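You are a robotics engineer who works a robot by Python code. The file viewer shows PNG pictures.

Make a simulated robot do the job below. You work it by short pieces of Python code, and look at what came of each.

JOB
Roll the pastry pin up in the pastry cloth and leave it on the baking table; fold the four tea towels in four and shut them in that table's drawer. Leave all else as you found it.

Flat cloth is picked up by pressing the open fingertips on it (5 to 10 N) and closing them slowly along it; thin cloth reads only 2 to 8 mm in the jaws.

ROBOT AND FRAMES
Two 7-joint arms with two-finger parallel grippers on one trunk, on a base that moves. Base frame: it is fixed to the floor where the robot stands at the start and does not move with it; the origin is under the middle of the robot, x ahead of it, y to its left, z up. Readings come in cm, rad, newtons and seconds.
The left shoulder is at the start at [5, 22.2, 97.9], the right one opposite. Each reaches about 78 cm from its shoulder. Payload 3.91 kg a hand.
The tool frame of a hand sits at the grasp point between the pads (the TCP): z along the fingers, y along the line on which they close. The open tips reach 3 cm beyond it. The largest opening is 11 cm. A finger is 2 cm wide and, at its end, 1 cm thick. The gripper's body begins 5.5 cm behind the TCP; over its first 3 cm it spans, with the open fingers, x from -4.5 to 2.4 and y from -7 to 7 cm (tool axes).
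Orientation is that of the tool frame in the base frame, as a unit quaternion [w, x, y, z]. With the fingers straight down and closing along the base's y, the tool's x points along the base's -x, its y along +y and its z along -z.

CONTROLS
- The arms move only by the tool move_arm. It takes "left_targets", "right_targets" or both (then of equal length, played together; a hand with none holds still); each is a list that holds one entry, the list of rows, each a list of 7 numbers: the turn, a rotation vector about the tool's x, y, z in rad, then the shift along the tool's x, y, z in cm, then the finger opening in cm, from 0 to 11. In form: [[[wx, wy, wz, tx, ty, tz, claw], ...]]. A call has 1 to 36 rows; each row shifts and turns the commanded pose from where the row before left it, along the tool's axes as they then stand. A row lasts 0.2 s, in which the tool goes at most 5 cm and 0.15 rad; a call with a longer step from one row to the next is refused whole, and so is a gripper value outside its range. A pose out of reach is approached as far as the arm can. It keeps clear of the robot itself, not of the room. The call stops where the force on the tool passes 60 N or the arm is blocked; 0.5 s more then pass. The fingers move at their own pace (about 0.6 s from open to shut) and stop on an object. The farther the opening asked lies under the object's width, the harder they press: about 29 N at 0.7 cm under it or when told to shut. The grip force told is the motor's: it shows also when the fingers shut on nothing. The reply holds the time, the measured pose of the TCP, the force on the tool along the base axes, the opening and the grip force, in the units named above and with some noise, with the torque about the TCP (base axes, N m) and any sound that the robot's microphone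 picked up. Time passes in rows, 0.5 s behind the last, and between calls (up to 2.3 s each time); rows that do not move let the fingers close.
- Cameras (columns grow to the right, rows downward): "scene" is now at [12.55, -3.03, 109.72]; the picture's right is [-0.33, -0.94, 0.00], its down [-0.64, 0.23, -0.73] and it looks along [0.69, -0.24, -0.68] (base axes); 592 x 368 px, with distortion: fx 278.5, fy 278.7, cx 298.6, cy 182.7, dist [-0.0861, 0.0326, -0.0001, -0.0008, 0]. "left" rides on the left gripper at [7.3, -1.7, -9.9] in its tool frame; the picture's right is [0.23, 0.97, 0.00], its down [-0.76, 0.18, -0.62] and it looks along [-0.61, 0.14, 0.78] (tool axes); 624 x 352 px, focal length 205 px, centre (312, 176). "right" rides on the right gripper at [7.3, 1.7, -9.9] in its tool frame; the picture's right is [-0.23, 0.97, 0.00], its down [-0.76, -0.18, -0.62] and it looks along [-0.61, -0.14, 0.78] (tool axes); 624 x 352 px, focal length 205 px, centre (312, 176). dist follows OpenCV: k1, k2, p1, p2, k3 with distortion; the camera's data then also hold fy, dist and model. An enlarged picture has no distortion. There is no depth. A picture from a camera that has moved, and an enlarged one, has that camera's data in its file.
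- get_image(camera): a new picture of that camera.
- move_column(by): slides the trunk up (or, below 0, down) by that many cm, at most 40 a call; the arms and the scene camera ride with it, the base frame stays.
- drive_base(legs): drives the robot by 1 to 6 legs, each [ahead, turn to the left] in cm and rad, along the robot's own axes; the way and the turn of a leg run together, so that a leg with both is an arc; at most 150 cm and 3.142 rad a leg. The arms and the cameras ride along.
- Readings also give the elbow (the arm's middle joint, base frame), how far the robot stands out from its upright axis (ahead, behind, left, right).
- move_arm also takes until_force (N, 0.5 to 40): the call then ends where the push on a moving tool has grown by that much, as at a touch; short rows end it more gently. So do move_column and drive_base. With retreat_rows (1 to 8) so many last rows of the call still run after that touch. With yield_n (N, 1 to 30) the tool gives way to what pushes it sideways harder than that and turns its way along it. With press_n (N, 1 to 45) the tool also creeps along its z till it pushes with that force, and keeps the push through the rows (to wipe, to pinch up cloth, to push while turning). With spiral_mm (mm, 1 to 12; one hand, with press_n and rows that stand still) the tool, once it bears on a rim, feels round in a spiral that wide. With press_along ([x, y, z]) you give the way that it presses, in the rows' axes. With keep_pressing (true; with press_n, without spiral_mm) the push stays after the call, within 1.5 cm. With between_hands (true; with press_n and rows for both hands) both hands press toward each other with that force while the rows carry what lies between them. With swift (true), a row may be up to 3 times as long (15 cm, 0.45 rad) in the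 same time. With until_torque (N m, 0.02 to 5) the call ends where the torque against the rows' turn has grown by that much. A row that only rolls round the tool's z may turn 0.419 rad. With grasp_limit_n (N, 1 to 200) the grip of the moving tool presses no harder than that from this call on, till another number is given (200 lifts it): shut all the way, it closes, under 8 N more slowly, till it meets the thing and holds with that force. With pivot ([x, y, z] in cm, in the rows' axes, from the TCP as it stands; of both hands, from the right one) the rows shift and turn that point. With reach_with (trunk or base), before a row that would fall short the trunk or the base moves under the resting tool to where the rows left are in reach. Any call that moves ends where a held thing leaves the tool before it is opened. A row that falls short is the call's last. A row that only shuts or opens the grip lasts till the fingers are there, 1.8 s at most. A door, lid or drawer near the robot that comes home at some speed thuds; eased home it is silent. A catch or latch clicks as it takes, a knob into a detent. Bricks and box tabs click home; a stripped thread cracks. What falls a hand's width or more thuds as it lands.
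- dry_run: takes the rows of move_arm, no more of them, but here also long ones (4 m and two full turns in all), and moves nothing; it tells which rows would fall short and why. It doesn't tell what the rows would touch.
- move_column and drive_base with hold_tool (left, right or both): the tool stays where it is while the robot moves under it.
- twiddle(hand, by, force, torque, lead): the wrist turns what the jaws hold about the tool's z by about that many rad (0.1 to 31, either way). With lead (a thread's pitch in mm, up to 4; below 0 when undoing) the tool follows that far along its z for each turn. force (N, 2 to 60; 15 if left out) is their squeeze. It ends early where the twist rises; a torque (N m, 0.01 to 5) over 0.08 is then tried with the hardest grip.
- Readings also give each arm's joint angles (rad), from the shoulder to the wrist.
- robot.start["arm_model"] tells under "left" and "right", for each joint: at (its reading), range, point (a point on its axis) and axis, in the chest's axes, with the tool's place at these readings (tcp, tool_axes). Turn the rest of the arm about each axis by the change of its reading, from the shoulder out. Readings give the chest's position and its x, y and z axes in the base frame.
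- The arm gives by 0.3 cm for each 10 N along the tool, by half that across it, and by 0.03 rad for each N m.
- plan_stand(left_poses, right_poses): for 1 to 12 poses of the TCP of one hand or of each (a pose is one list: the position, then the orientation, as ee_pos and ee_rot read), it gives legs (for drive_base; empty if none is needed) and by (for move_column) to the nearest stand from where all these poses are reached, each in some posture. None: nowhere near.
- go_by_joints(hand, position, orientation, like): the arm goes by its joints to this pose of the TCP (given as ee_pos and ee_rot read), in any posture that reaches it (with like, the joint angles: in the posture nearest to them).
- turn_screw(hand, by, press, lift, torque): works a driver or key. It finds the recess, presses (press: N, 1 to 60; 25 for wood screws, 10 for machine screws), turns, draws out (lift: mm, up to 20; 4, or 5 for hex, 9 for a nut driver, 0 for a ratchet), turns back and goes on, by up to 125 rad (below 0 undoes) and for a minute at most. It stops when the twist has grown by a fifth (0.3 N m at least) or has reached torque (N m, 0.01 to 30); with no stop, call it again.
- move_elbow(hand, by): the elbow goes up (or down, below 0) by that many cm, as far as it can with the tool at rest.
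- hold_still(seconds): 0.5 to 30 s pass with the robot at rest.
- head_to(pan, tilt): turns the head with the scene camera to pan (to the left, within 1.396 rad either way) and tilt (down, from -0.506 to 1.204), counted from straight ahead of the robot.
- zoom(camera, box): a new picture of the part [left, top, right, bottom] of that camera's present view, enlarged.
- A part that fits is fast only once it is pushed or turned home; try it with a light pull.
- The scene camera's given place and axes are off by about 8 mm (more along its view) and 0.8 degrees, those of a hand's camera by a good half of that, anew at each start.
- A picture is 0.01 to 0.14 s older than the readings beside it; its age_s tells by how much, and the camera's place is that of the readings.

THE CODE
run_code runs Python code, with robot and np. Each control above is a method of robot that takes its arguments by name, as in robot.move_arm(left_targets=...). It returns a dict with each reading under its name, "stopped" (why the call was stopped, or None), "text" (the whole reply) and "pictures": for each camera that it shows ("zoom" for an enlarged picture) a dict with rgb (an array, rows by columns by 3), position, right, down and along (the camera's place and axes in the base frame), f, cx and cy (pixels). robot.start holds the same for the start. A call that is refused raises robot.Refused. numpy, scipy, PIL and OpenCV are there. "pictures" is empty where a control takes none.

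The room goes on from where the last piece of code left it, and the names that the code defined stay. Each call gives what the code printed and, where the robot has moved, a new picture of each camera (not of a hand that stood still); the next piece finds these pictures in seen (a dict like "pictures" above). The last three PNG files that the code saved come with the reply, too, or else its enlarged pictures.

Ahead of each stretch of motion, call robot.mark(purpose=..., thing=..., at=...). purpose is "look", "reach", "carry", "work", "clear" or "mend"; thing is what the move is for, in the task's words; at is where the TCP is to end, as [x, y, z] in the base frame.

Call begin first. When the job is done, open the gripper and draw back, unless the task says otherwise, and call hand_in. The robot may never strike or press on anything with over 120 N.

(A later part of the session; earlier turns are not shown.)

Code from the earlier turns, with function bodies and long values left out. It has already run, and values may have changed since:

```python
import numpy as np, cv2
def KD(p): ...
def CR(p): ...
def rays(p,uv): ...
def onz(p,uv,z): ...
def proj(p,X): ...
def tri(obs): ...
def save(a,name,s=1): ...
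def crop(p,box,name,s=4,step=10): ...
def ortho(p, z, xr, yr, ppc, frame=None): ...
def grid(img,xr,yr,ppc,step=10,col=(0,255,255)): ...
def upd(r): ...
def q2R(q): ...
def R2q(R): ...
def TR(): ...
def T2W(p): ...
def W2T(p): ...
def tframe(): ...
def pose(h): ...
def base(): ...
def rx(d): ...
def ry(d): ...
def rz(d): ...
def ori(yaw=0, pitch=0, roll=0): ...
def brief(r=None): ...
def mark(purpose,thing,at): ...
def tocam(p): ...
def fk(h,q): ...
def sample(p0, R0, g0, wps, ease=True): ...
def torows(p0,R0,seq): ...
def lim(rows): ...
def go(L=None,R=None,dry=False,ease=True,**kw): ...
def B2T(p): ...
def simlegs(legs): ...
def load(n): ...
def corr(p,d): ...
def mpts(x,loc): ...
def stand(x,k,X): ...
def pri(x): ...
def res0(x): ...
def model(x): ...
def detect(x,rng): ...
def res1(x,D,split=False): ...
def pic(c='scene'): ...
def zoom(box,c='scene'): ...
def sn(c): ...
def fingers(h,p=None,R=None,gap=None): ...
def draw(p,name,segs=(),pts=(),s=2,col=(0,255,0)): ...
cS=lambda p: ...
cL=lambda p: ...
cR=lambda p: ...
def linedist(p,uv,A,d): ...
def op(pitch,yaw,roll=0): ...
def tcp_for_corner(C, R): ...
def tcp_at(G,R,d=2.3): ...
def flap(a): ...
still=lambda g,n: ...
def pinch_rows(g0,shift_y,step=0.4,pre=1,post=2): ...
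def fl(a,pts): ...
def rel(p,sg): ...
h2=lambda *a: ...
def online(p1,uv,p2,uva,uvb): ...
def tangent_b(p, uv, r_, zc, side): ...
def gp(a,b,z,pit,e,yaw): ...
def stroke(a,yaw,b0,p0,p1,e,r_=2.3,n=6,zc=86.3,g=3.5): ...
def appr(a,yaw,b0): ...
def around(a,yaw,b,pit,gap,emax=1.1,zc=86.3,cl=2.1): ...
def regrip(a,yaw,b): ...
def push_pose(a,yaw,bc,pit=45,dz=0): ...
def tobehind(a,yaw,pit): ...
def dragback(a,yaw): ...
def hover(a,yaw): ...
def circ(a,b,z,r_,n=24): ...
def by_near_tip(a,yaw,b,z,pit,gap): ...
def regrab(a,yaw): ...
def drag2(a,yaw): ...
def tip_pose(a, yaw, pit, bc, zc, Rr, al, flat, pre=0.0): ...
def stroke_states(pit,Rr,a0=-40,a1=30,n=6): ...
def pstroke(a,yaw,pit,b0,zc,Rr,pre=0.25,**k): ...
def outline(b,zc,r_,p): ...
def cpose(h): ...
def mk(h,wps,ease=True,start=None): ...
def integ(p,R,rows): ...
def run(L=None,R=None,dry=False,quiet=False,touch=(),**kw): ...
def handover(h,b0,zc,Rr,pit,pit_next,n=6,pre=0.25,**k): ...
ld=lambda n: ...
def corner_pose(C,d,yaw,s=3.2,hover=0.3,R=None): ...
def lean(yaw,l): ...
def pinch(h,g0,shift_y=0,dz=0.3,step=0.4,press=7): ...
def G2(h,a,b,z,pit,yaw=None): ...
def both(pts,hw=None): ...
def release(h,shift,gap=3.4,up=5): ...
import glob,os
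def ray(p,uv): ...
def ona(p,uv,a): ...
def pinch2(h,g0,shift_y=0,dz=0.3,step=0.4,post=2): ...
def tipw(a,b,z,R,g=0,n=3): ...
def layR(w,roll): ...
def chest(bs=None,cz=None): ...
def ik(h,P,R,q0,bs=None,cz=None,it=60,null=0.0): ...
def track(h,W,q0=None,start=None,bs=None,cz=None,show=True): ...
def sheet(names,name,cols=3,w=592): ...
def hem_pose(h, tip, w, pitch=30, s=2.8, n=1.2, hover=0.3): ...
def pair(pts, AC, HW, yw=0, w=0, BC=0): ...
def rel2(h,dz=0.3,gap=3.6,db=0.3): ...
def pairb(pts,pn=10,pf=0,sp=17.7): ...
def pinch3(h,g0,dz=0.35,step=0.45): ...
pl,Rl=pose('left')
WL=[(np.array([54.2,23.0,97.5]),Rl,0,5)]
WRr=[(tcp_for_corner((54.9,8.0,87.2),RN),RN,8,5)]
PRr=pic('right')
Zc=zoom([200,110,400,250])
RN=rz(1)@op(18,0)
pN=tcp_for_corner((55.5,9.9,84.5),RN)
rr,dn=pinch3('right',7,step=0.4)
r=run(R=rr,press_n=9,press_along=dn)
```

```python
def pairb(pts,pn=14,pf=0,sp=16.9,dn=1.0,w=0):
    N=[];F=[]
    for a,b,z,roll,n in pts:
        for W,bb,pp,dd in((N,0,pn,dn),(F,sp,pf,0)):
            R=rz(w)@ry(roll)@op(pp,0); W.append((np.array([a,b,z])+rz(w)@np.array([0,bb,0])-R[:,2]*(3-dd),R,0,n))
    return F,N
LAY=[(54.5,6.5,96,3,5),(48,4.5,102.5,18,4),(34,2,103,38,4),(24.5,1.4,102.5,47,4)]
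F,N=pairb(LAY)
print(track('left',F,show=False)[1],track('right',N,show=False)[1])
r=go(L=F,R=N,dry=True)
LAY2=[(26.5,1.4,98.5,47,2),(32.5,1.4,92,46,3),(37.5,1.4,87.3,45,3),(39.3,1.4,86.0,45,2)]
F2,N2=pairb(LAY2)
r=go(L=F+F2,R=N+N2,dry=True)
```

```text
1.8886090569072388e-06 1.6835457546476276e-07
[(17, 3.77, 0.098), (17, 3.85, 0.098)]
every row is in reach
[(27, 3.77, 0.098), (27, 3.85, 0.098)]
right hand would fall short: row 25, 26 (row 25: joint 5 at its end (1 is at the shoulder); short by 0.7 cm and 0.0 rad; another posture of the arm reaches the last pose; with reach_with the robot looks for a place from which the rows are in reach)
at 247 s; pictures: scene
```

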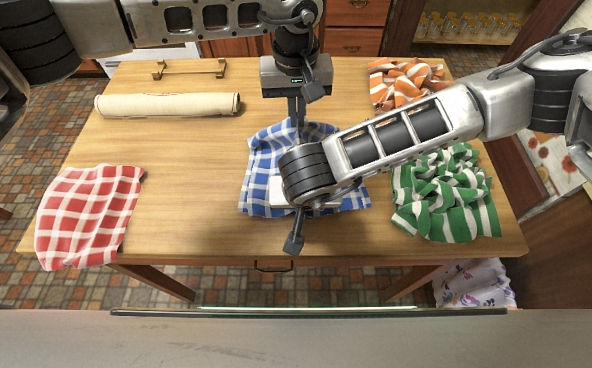

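```python
F,N=pairb(LAY,pn=11)
mark('work','blue tea towel',N[-1][0])
r=go(L=F,R=N)
draw(pic('scene'),'s.png'); draw(pic('left'),'a.png'); draw(pic('right'),'b.png')
LAY2=[(26.5,1.4,98.5,46,2),(32.5,1.4,92,44,3),(37.5,1.4,87.3,42,3),(39.3,1.4,86.0,41,2)]
F2,N2=pairb(LAY2,pn=7)
r=go(L=F2,R=N2,dry=True)
```

```text
stopped=None left joints allow a turn about the tool's z of: [0.873, -4.887] | right joints allow a turn about the tool's z of: [1.396, -2.618] | stops so far: 1, the hardest at 64 N
l p=[26.7, 18.3, 104.4] z=[-0.73, -0.0, -0.68] y=[-0.68, 0.01, 0.73] gap=0.22 gf=26.7 F=[1.9, -3.5, 0.9] q=[1.89, 0.56, -2.19, 1.81, -1.72, 1.84, -1.99] el=[18.0, 5.0, 131.0]
r p=[25.9, 1.2, 103.4] z=[-0.71, 0.19, -0.68] y=[-0.69, 0.01, 0.72] gap=0.48 gf=29.2 F=[1.6, 1.2, -0.8] q=[1.25, -0.3, -1.62, 1.67, -2.43, 1.01, -0.95] el=[67.0, 7.0, 115.0]
base=[54.899, -25.102, -0.005] chestz=123.6 t=251.2 out=[48.0, 29.0, 44.0, 29.0]
[(10, 3.13, 0.012), (10, 3.15, 0.037)]
every row is in reach
at 253 s; pictures: scene, right, left, s.png, a.png, b.png
```

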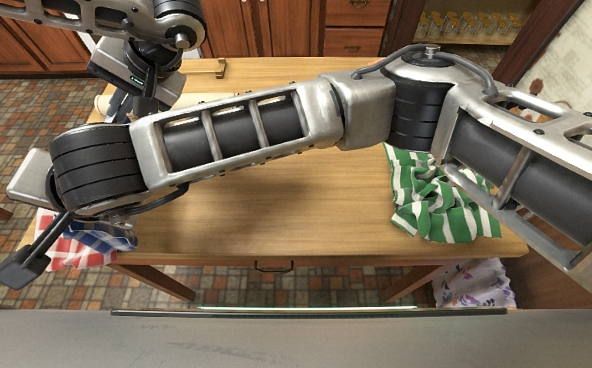

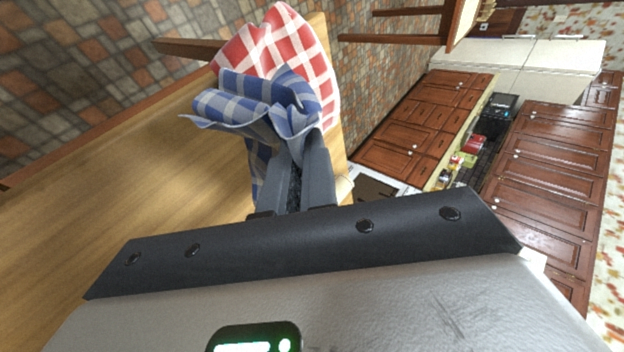

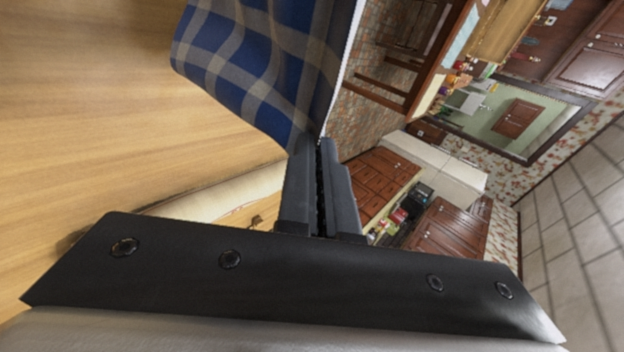

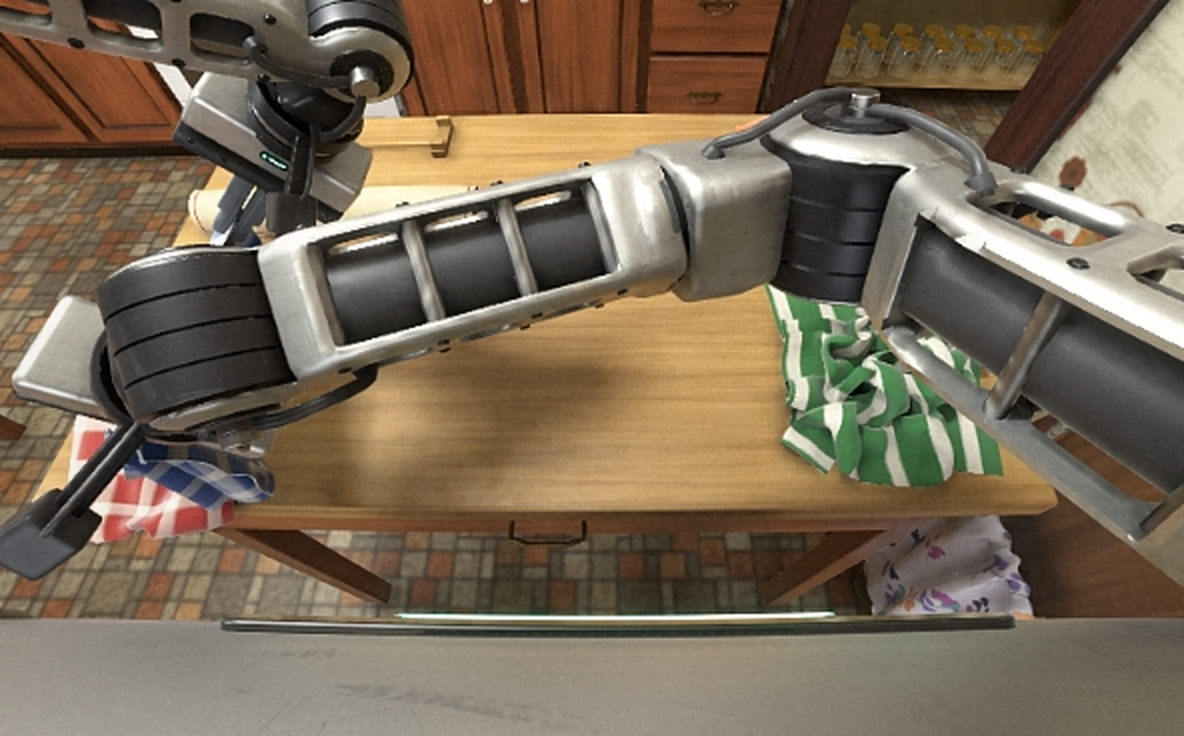

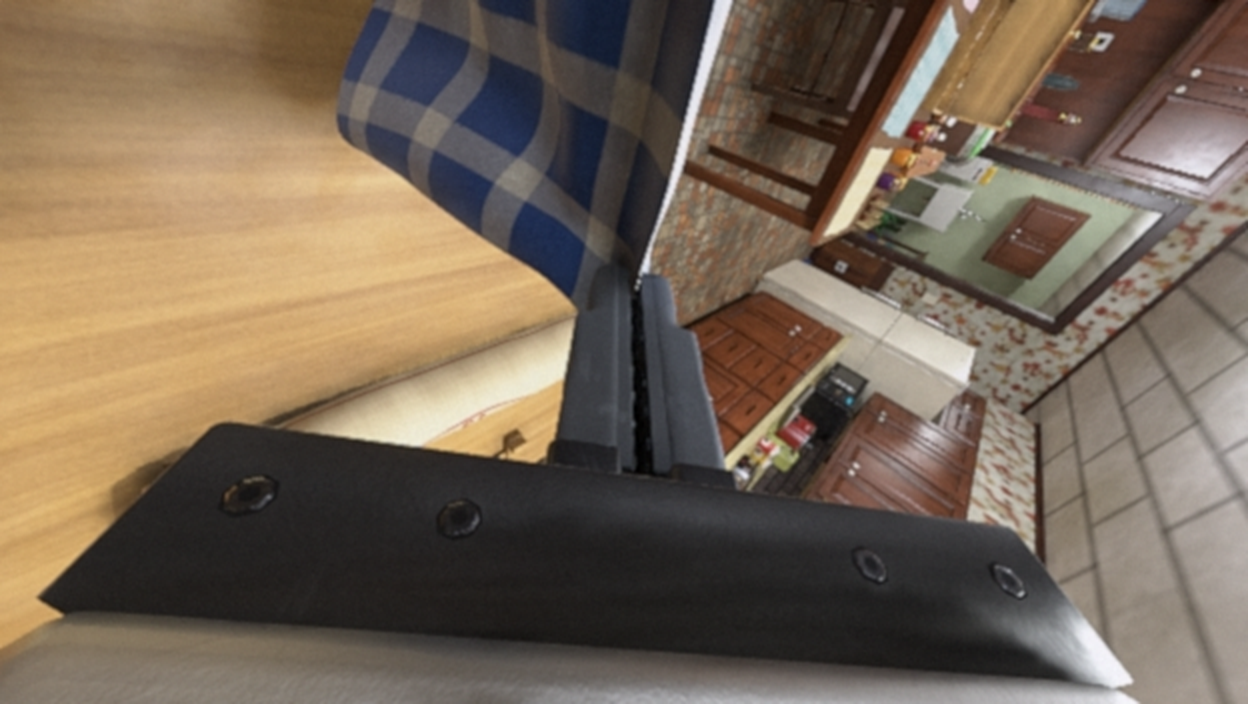

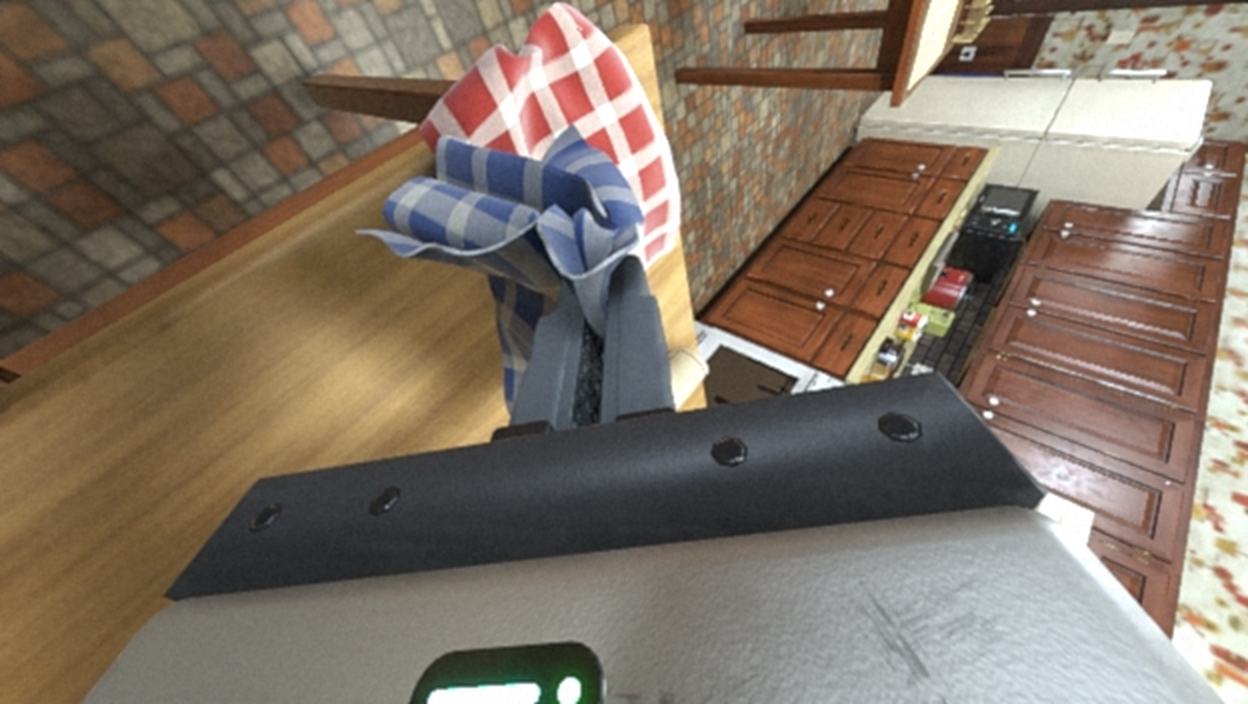

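```python
ZR=zoom([160,40,350,190],'right'); draw(ZR,'a.png')
Zs=zoom([40,190,160,280]); draw(Zs,'b.png')
```

```text
at 253 s; pictures: a.png, b.png
```

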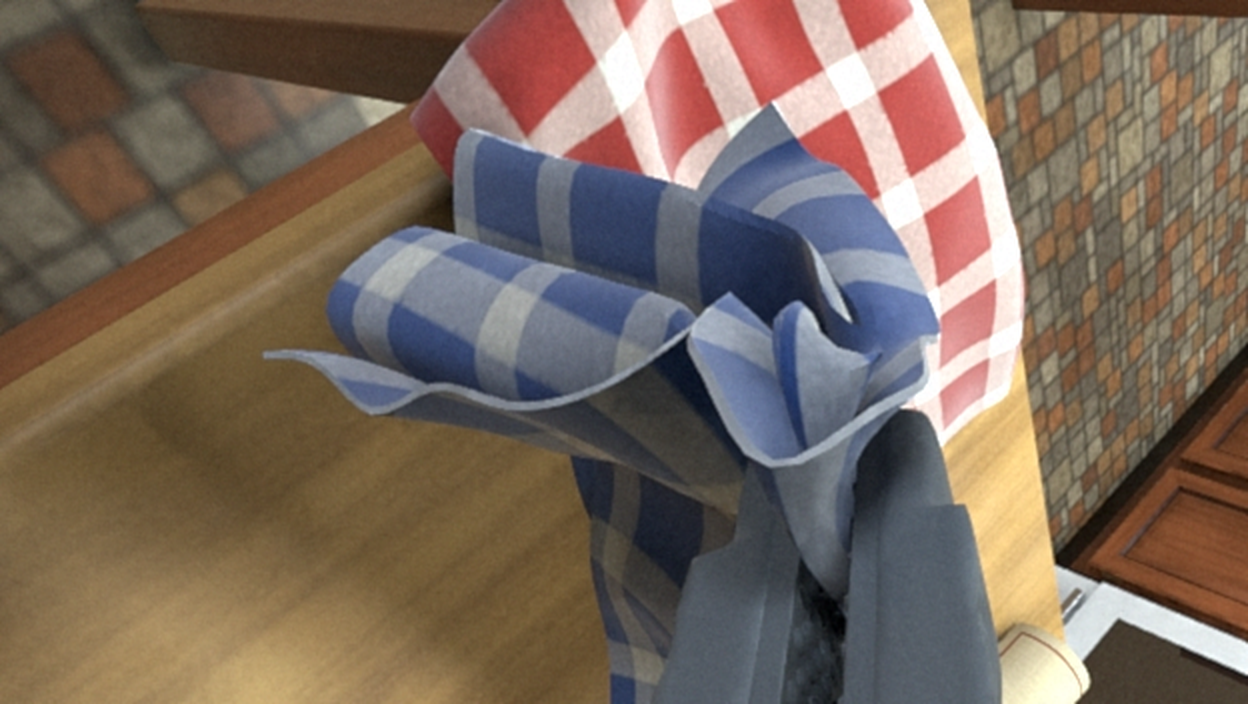

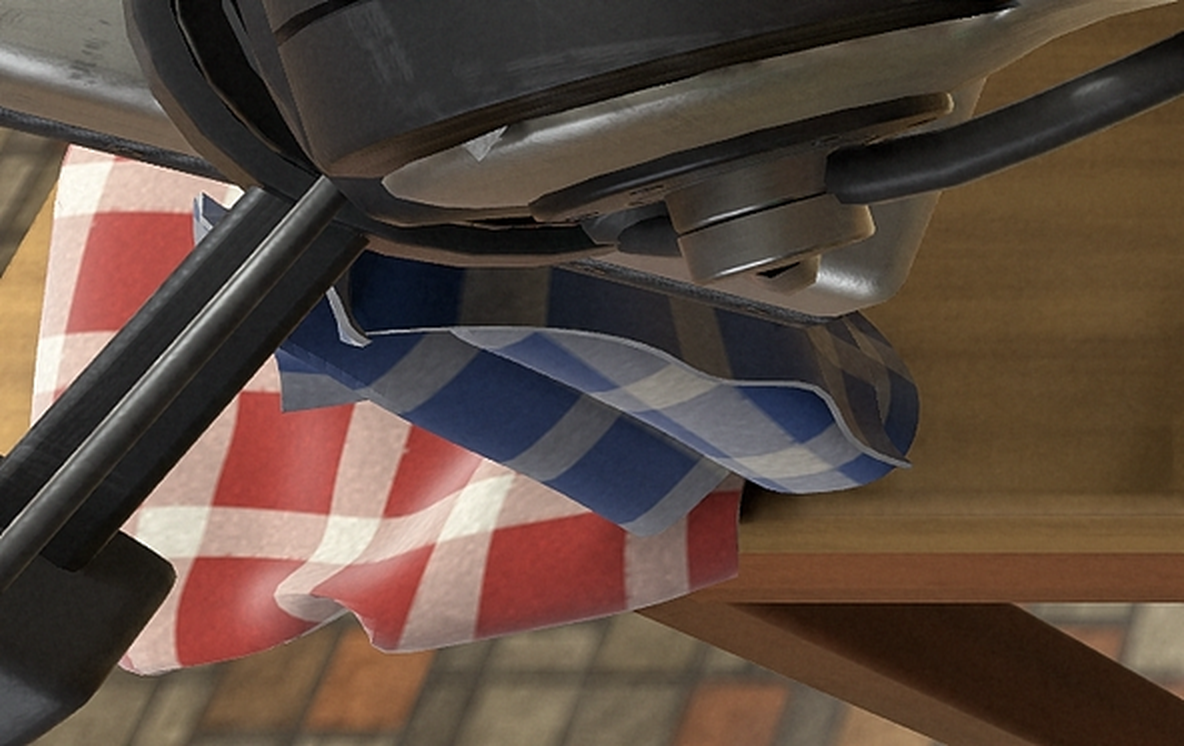

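```python
mark('work','blue tea towel',N2[-1][0])
r=go(L=F2,R=N2)
draw(zoom([100,120,300,290]),'s.png'); draw(pic('left'),'a.png'); draw(pic('right'),'b.png')
```

```text
stopped=None left joints allow a turn about the tool's z of: [1.222, -4.887] | right joints allow a turn about the tool's z of: [2.618, -2.618] | stops so far: 1, the hardest at 64 N
l p=[41.3, 18.3, 88.3] z=[-0.65, -0.0, -0.76] y=[-0.76, -0.0, 0.65] gap=0.22 gf=27.0 F=[-0.9, -2.2, 2.4] q=[1.44, 0.1, -2.14, 1.35, -1.76, 1.67, -1.81] el=[31.0, 10.0, 119.0]
r p=[40.4, 1.2, 87.6] z=[-0.66, 0.12, -0.74] y=[-0.74, 0.0, 0.67] gap=0.51 gf=29.0 F=[-1.5, 1.3, 3.3] q=[1.03, 0.17, -1.88, 1.88, -2.66, 0.76, -1.02] el=[80.0, 5.0, 108.0]
base=[54.899, -25.102, -0.005] chestz=123.6 t=255.6 out=[48.0, 29.0, 31.0, 31.0]
at 256 s; pictures: scene, right, left, s.png, a.png, b.png
```

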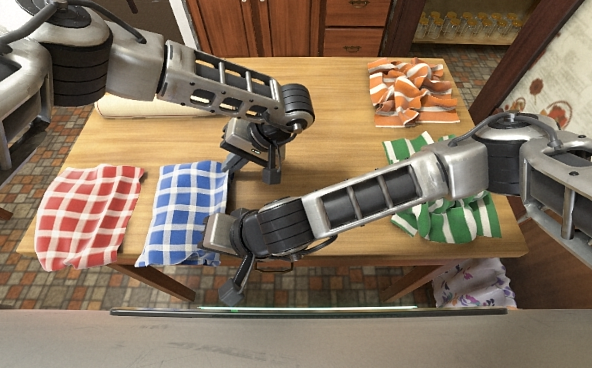

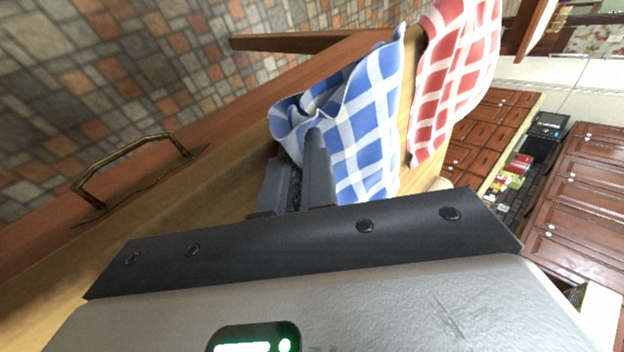

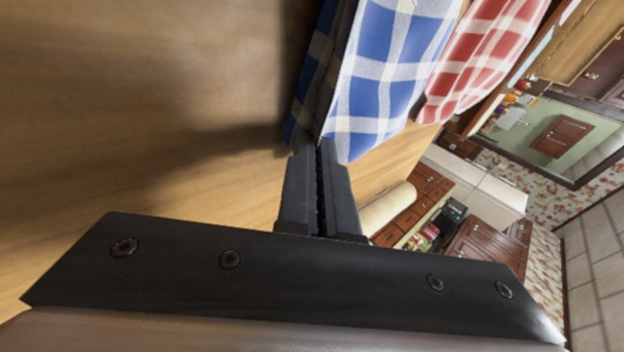

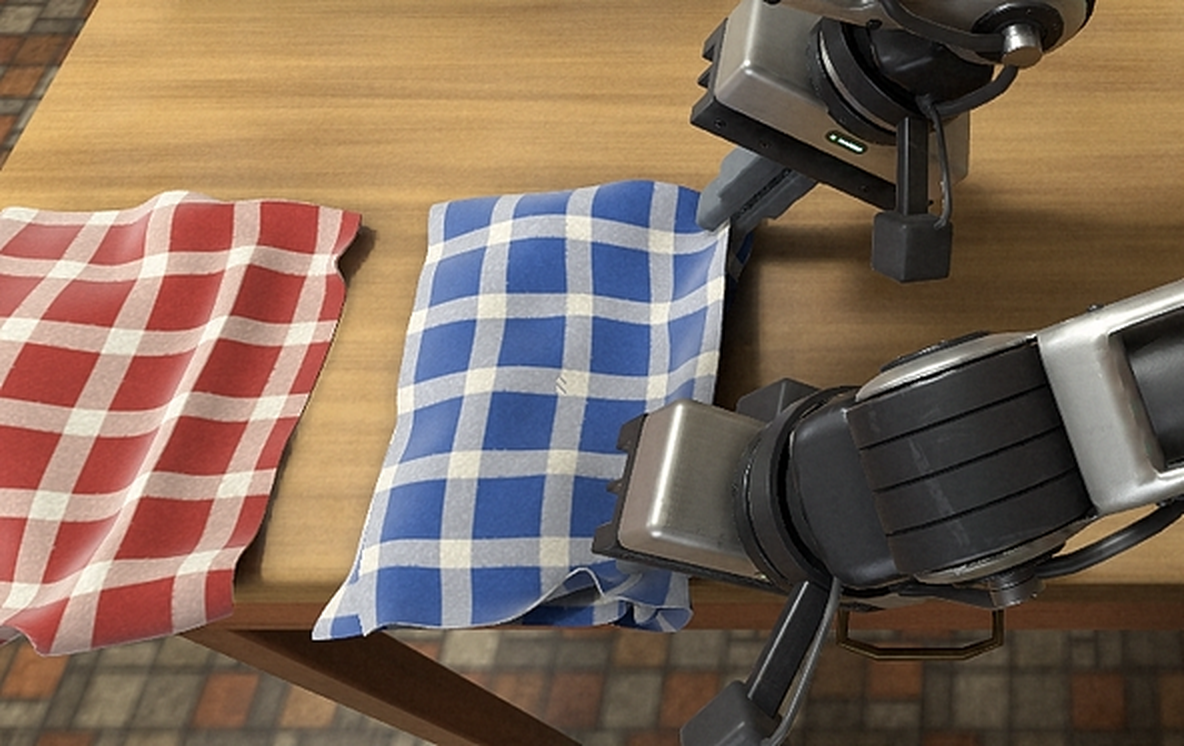

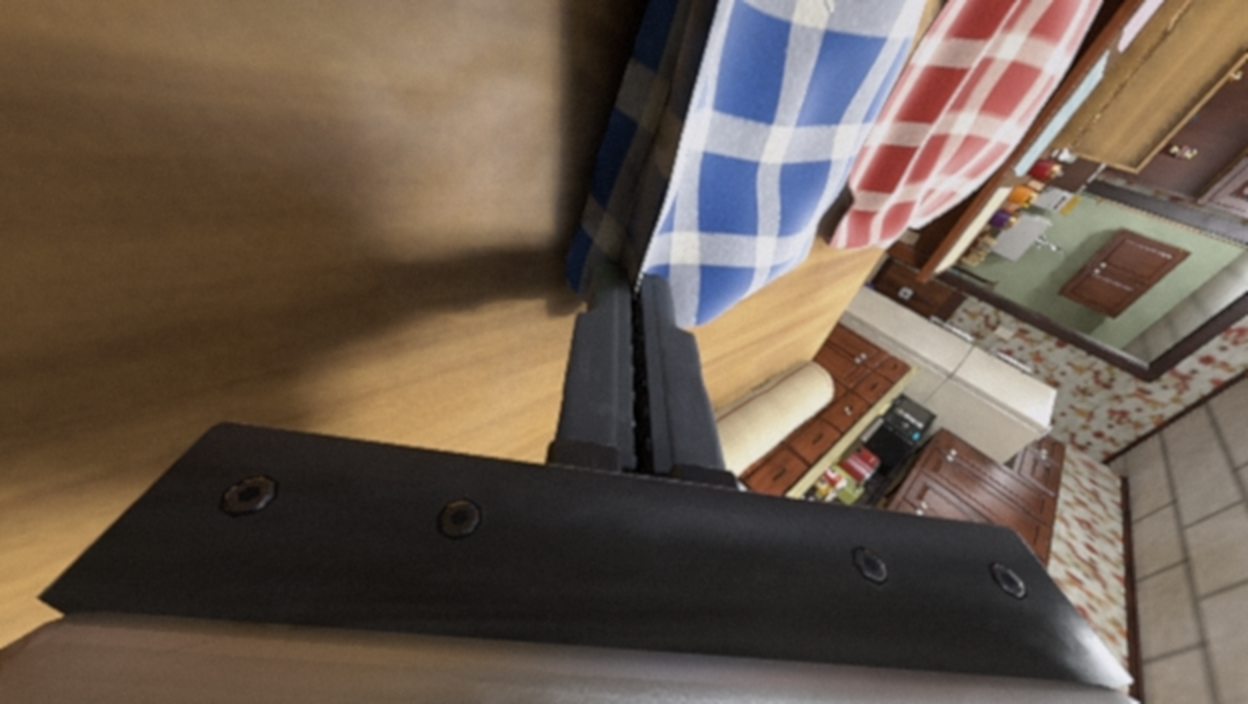

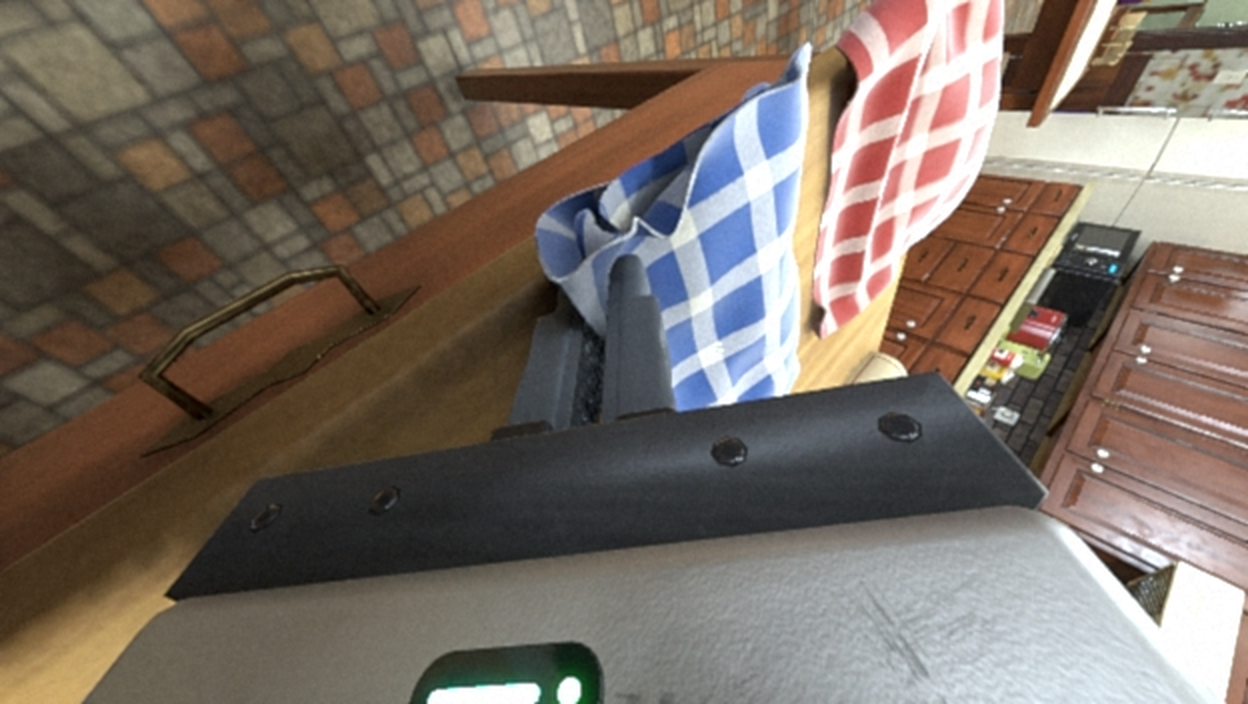

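```python
fs=sorted(f[:-5] for f in os.listdir('pics') if f.endswith('.json'))
out=[]
for f in fs:
    p=ld(f)
    uv=proj(p,np.array([[94,26,86.],[76,5,85.]]))
    d=np.linalg.norm(np.array(p['position'])-np.array([[94,26,86.],[76,5,85.]]),axis=1)
    H,Wd=p['rgb'].shape[:2]
    ok=(uv[:,0]>0)&(uv[:,0]<Wd)&(uv[:,1]>0)&(uv[:,1]<H)
    out.append((f,np.round(p['f']/d*ok,1)))
print(sorted(out,key=lambda x:-x[1][0])[:8]); print(sorted(out,key=lambda x:-x[1][1])[:8])
draw(zoom([375,120,500,200]),'a.png'); draw(zoom([375,180,510,255]),'b.png')
```

```text
[('033_zoom', array([14.3,  0. ])), ('296_zoom', array([13.1,  0. ])), ('192_zoom', array([ 9. , 11.6])), ('283_zoom', array([6.8, 0. ])), ('003_zoom', array([6.2, 6.8])), ('006_zoom', array([5.7, 6.3])), ('202_right', array([5.2, 7.5])), ('206_right', array([5.2, 7.5]))]
[('295_zoom', array([ 0. , 17.9])), ('336_right', array([ 4.9, 13. ])), ('337_right', array([ 4.9, 13. ])), ('339_right', array([ 4.9, 13. ])), ('341_right', array([ 4.9, 13. ])), ('191_zoom', array([ 0. , 12.3])), ('192_zoom', array([ 9. , 11.6])), ('202_right', array([5.2, 7.5]))]
at 256 s; pictures: a.png, b.png
```

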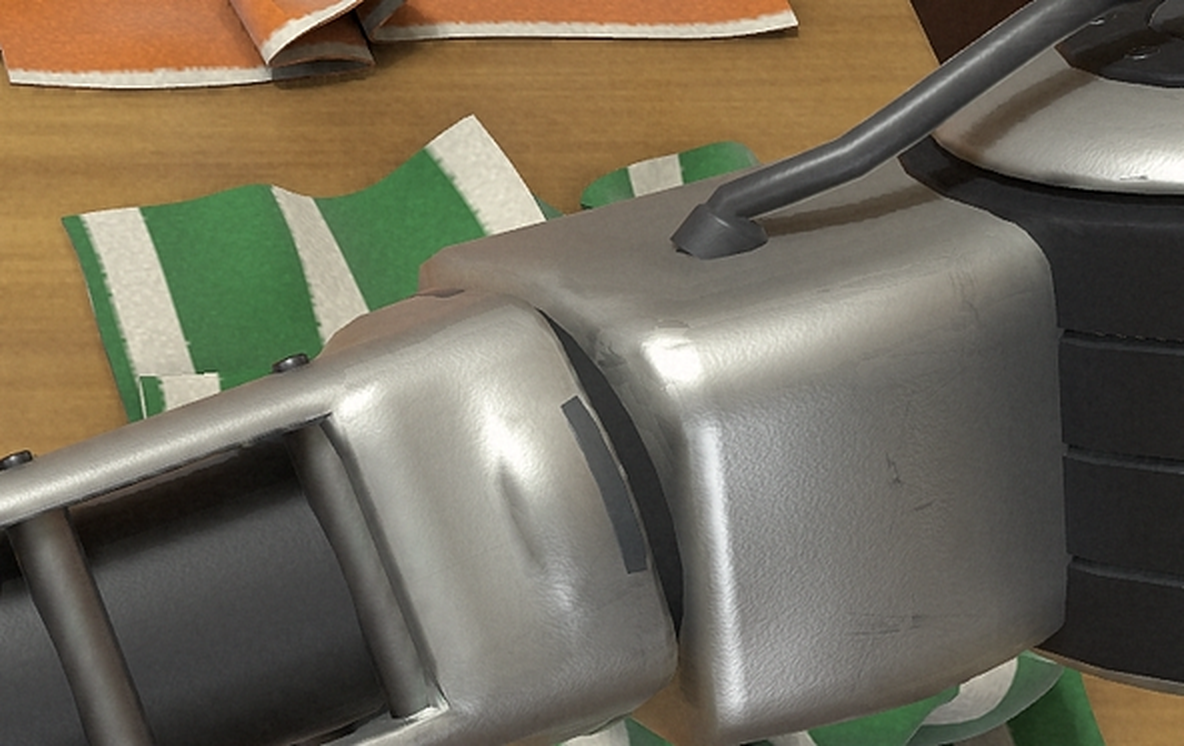

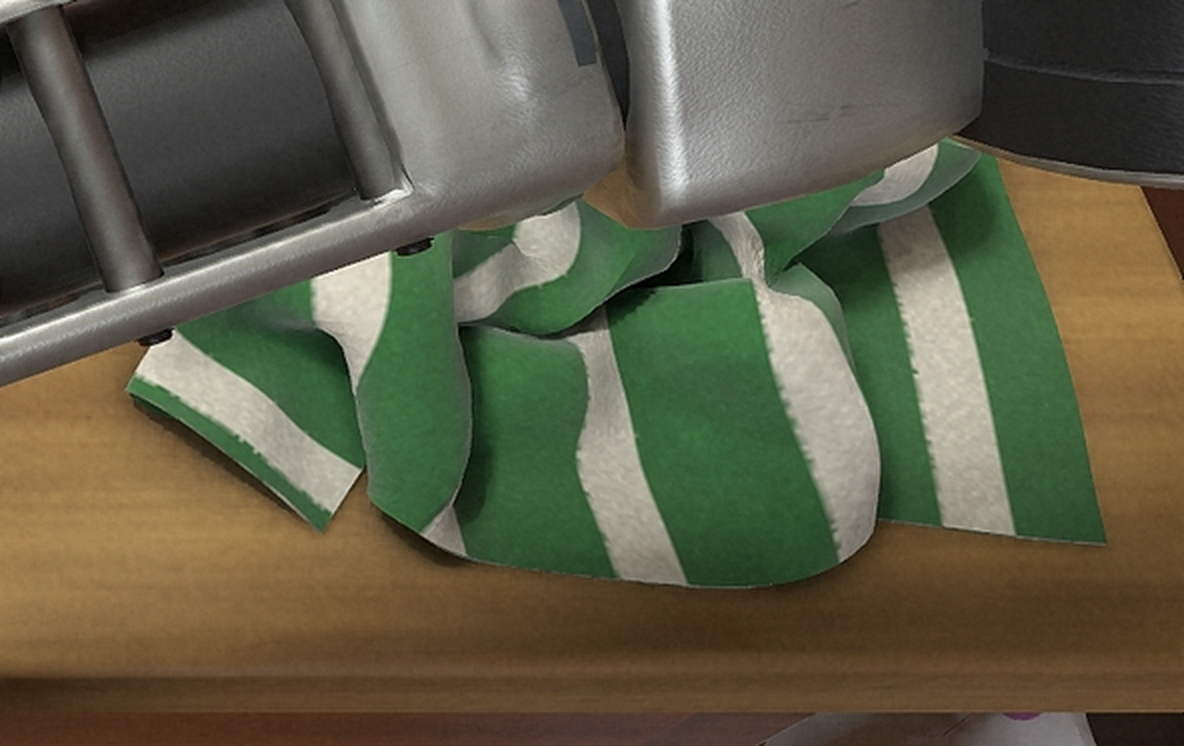

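```python
draw(ld('192_zoom'),'a.png'); draw(ld('033_zoom'),'b.png'); p=ld('336_right'); crop(p,(0,80,260,260),'c.png',s=5)
```

```text
at 256 s; pictures: a.png, b.png, c.png
```

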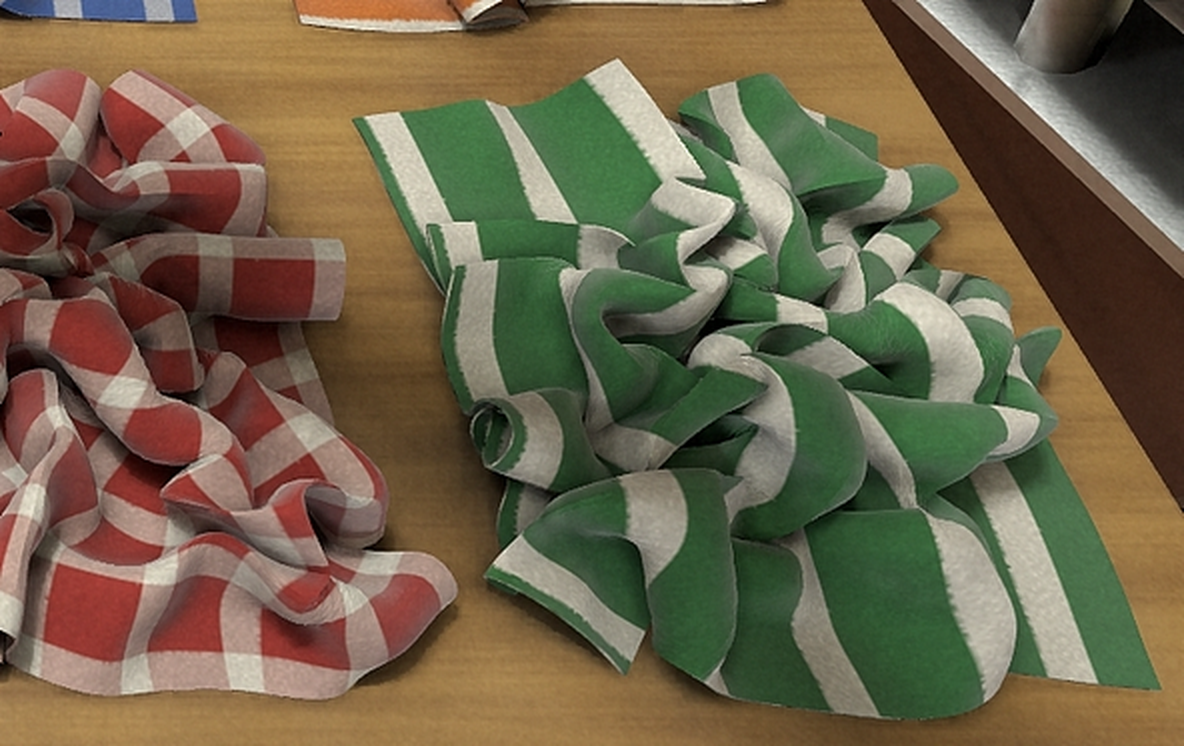

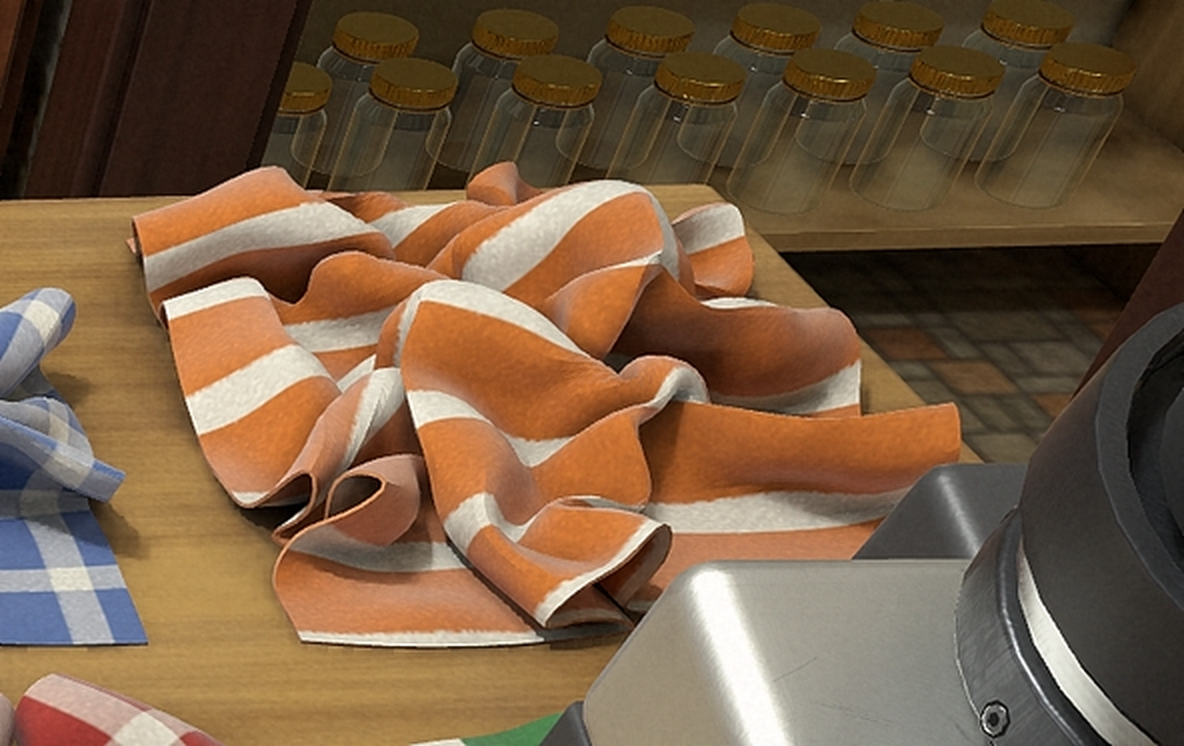

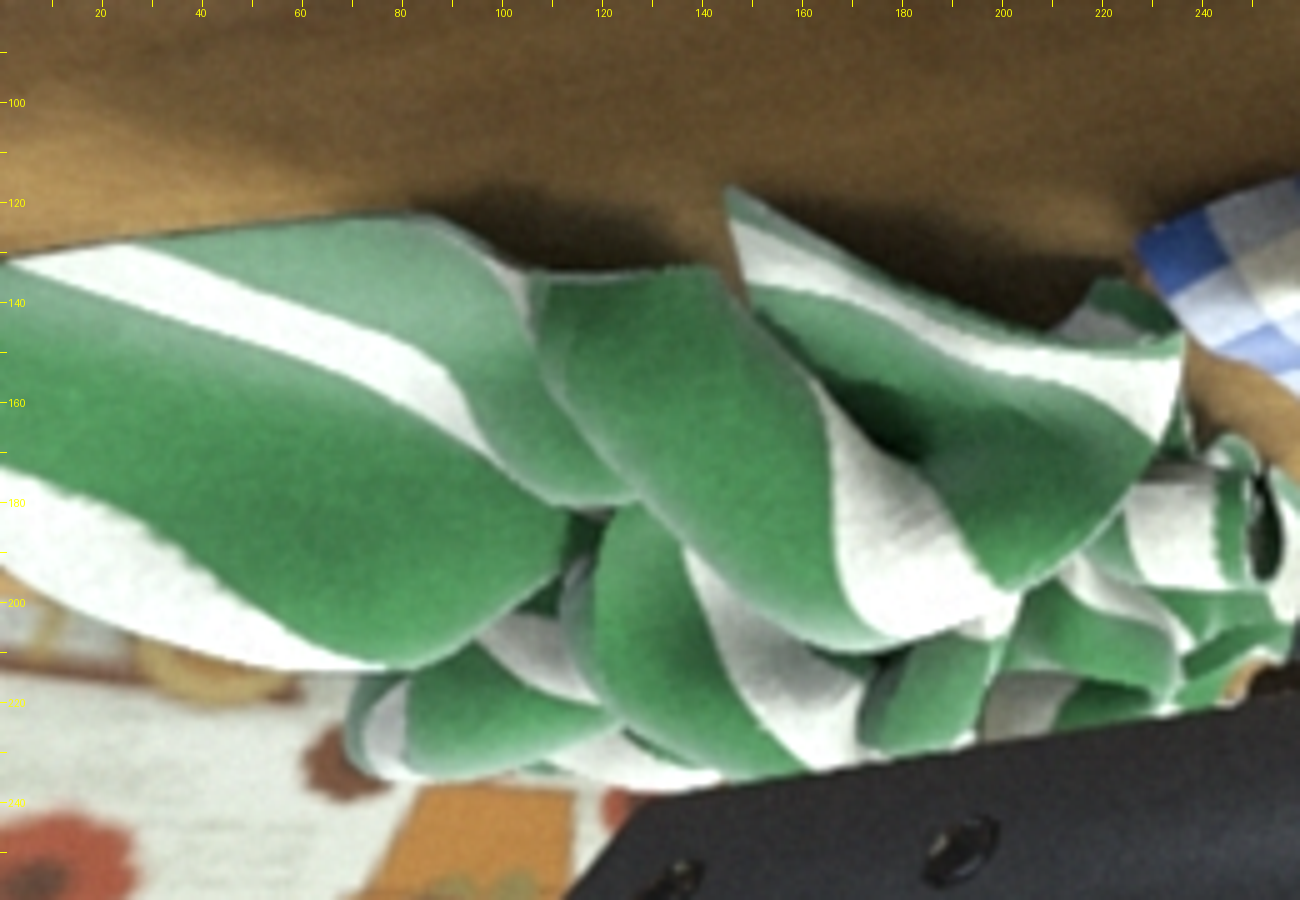

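```python
def relroll(h,gap=2.6,pull=0.8,out=(4.5,0,2.2)):
    p,R=pose(h); y=R[:,1]*np.sign(R[2,1]); o=np.array(out,float); u=o*[1,1,0]/np.linalg.norm(o[:2])
    p1=p+u*pull
    return [(p1,R,0,1),(p1+y*(gap/2-0.2),R,gap,2),(p1+y*(gap/2-0.2)+o,R,gap,3)]
WL=relroll('left')+[(np.array([53,21,99]),op(8,0,5),3.2,6)]
WRr=relroll('right')+[(np.array([58,2.5,99]),op(8,0,15),3.2,4),(np.array([72,9,103]),op(10,0,0),3.2,5)]
WL+= [(np.array([56,22,101]),op(8,0,0),3.2,3)]
r=go(L=WL,R=WRr,dry=True)
simlegs([[4.5,-0.35]])
if 'every row is in reach' in r['text']:
    mark('clear','blue tea towel',WL[-1][0])
    r=go(L=WL,R=WRr)
    draw(zoom([100,120,300,290]),'s.png')
```

```text
[(15, 2.01, 0.148), (15, 4.48, 0.158)]
every row is in reach
55.7 -20.7 69.7
Traceback (most recent call last):
  File "code135", line 13, in <module>
    r=go(L=WL,R=WRr)
  File "code55", line 16, in run
    r=upd(robot.move_arm(**a,**kw))
          ~~~~~~~~~~~~~~^^^^^^^^^^
Refused: row 9 steps farther than a row can; nothing moved
at 256 s; pictures: scene
```

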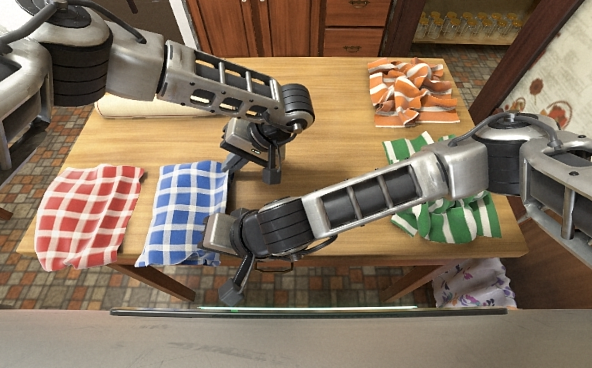

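```python
WL=relroll('left')+[(np.array([53,21,99]),op(8,0,8),3.2,7),(np.array([56,22,101]),op(8,0,0),3.2,3)]
WRr=relroll('right')+[(np.array([58,2.5,99]),op(8,0,15),3.2,5),(np.array([72,9,103]),op(10,0,0),3.2,5)]
print(lim(mk('left',WL)),lim(mk('right',WRr)))
mark('clear','blue tea towel',WL[-1][0])
r=go(L=WL,R=WRr)
draw(zoom([100,120,300,290]),'s.png')
```

```text
(16, 2.04, 0.113) (16, 3.77, 0.124)
stopped=None left joints allow a turn about the tool's z of: [1.047, -4.887] | right joints allow a turn about the tool's z of: [4.712, -1.222] | stops so far: 1, the hardest at 64 N
l p=[56.1, 22.1, 101.0] z=[-0.0, 0.14, -0.99] y=[-1.0, -0.0, 0.0] gap=3.21 gf=0.1 F=[-2.0, -1.7, 0.6] q=[1.62, 0.19, -1.75, 1.5, -1.65, 1.37, -1.81] el=[29.0, 10.0, 124.0]
r p=[72.0, 9.0, 103.1] z=[0.01, 0.17, -0.98] y=[-1.0, -0.0, -0.01] gap=3.21 gf=0.0 F=[-1.3, -1.9, -0.3] q=[1.83, 0.9, -1.92, 2.36, -1.74, 1.34, -1.68] el=[99.0, -0.0, 128.0]
base=[54.899, -25.102, -0.005] chestz=123.5 t=259.3 out=[50.0, 29.0, 32.0, 51.0]
at 259 s; pictures: scene, right, left, s.png
```

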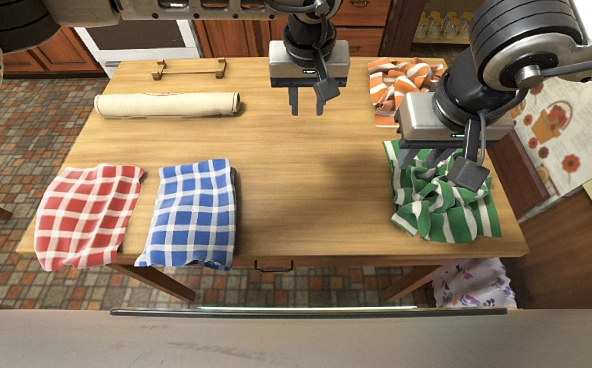

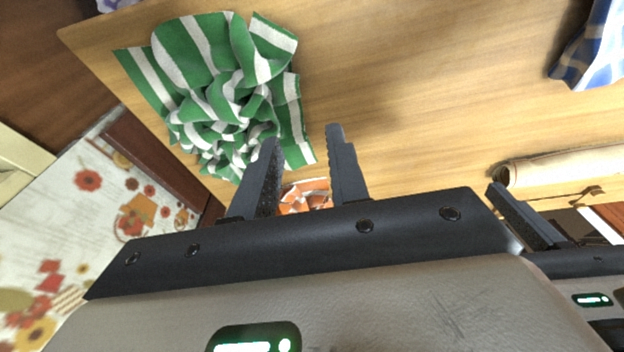

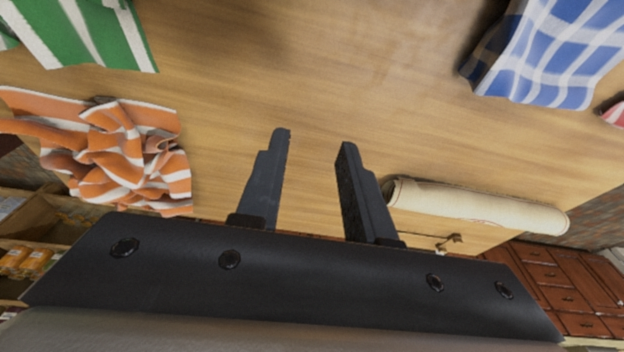

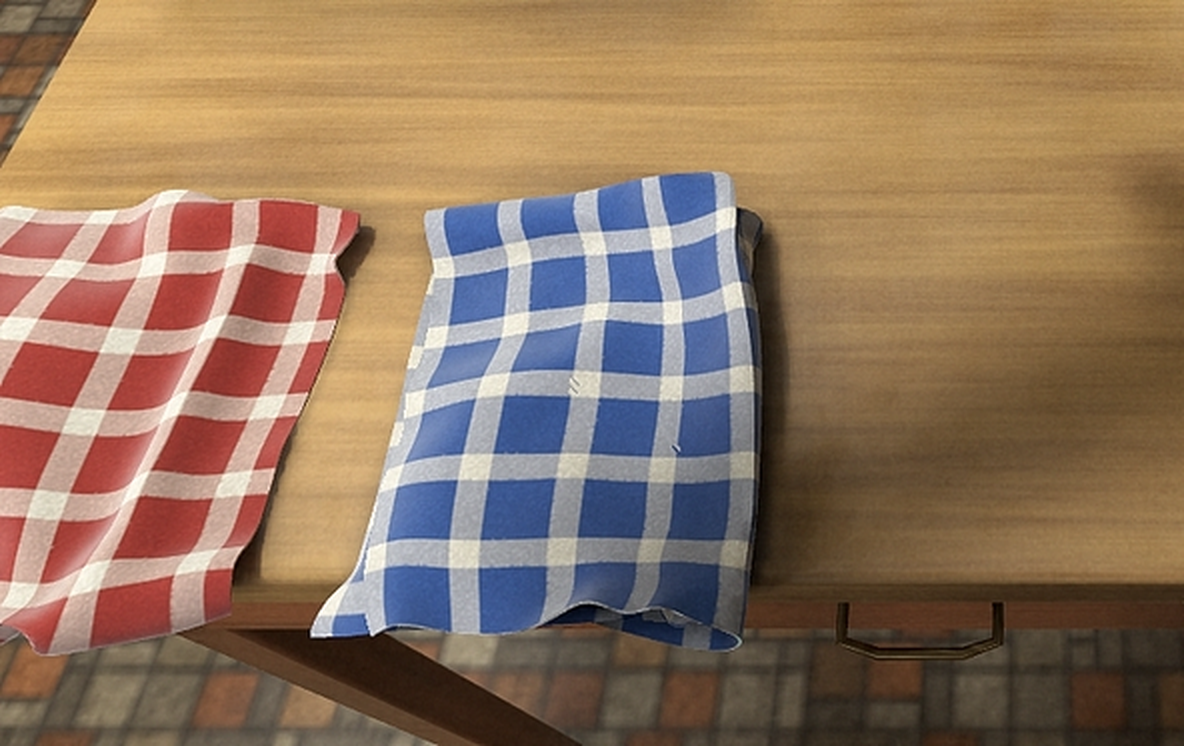

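```python
ZR=zoom([200,0,330,110],'right'); draw(ZR,'a.png')
Zs=zoom([380,190,450,245]); draw(Zs,'b.png')
ZR2=zoom([90,10,220,120],'right'); draw(ZR2,'c.png')
```

```text
at 259 s; pictures: a.png, b.png, c.png
```

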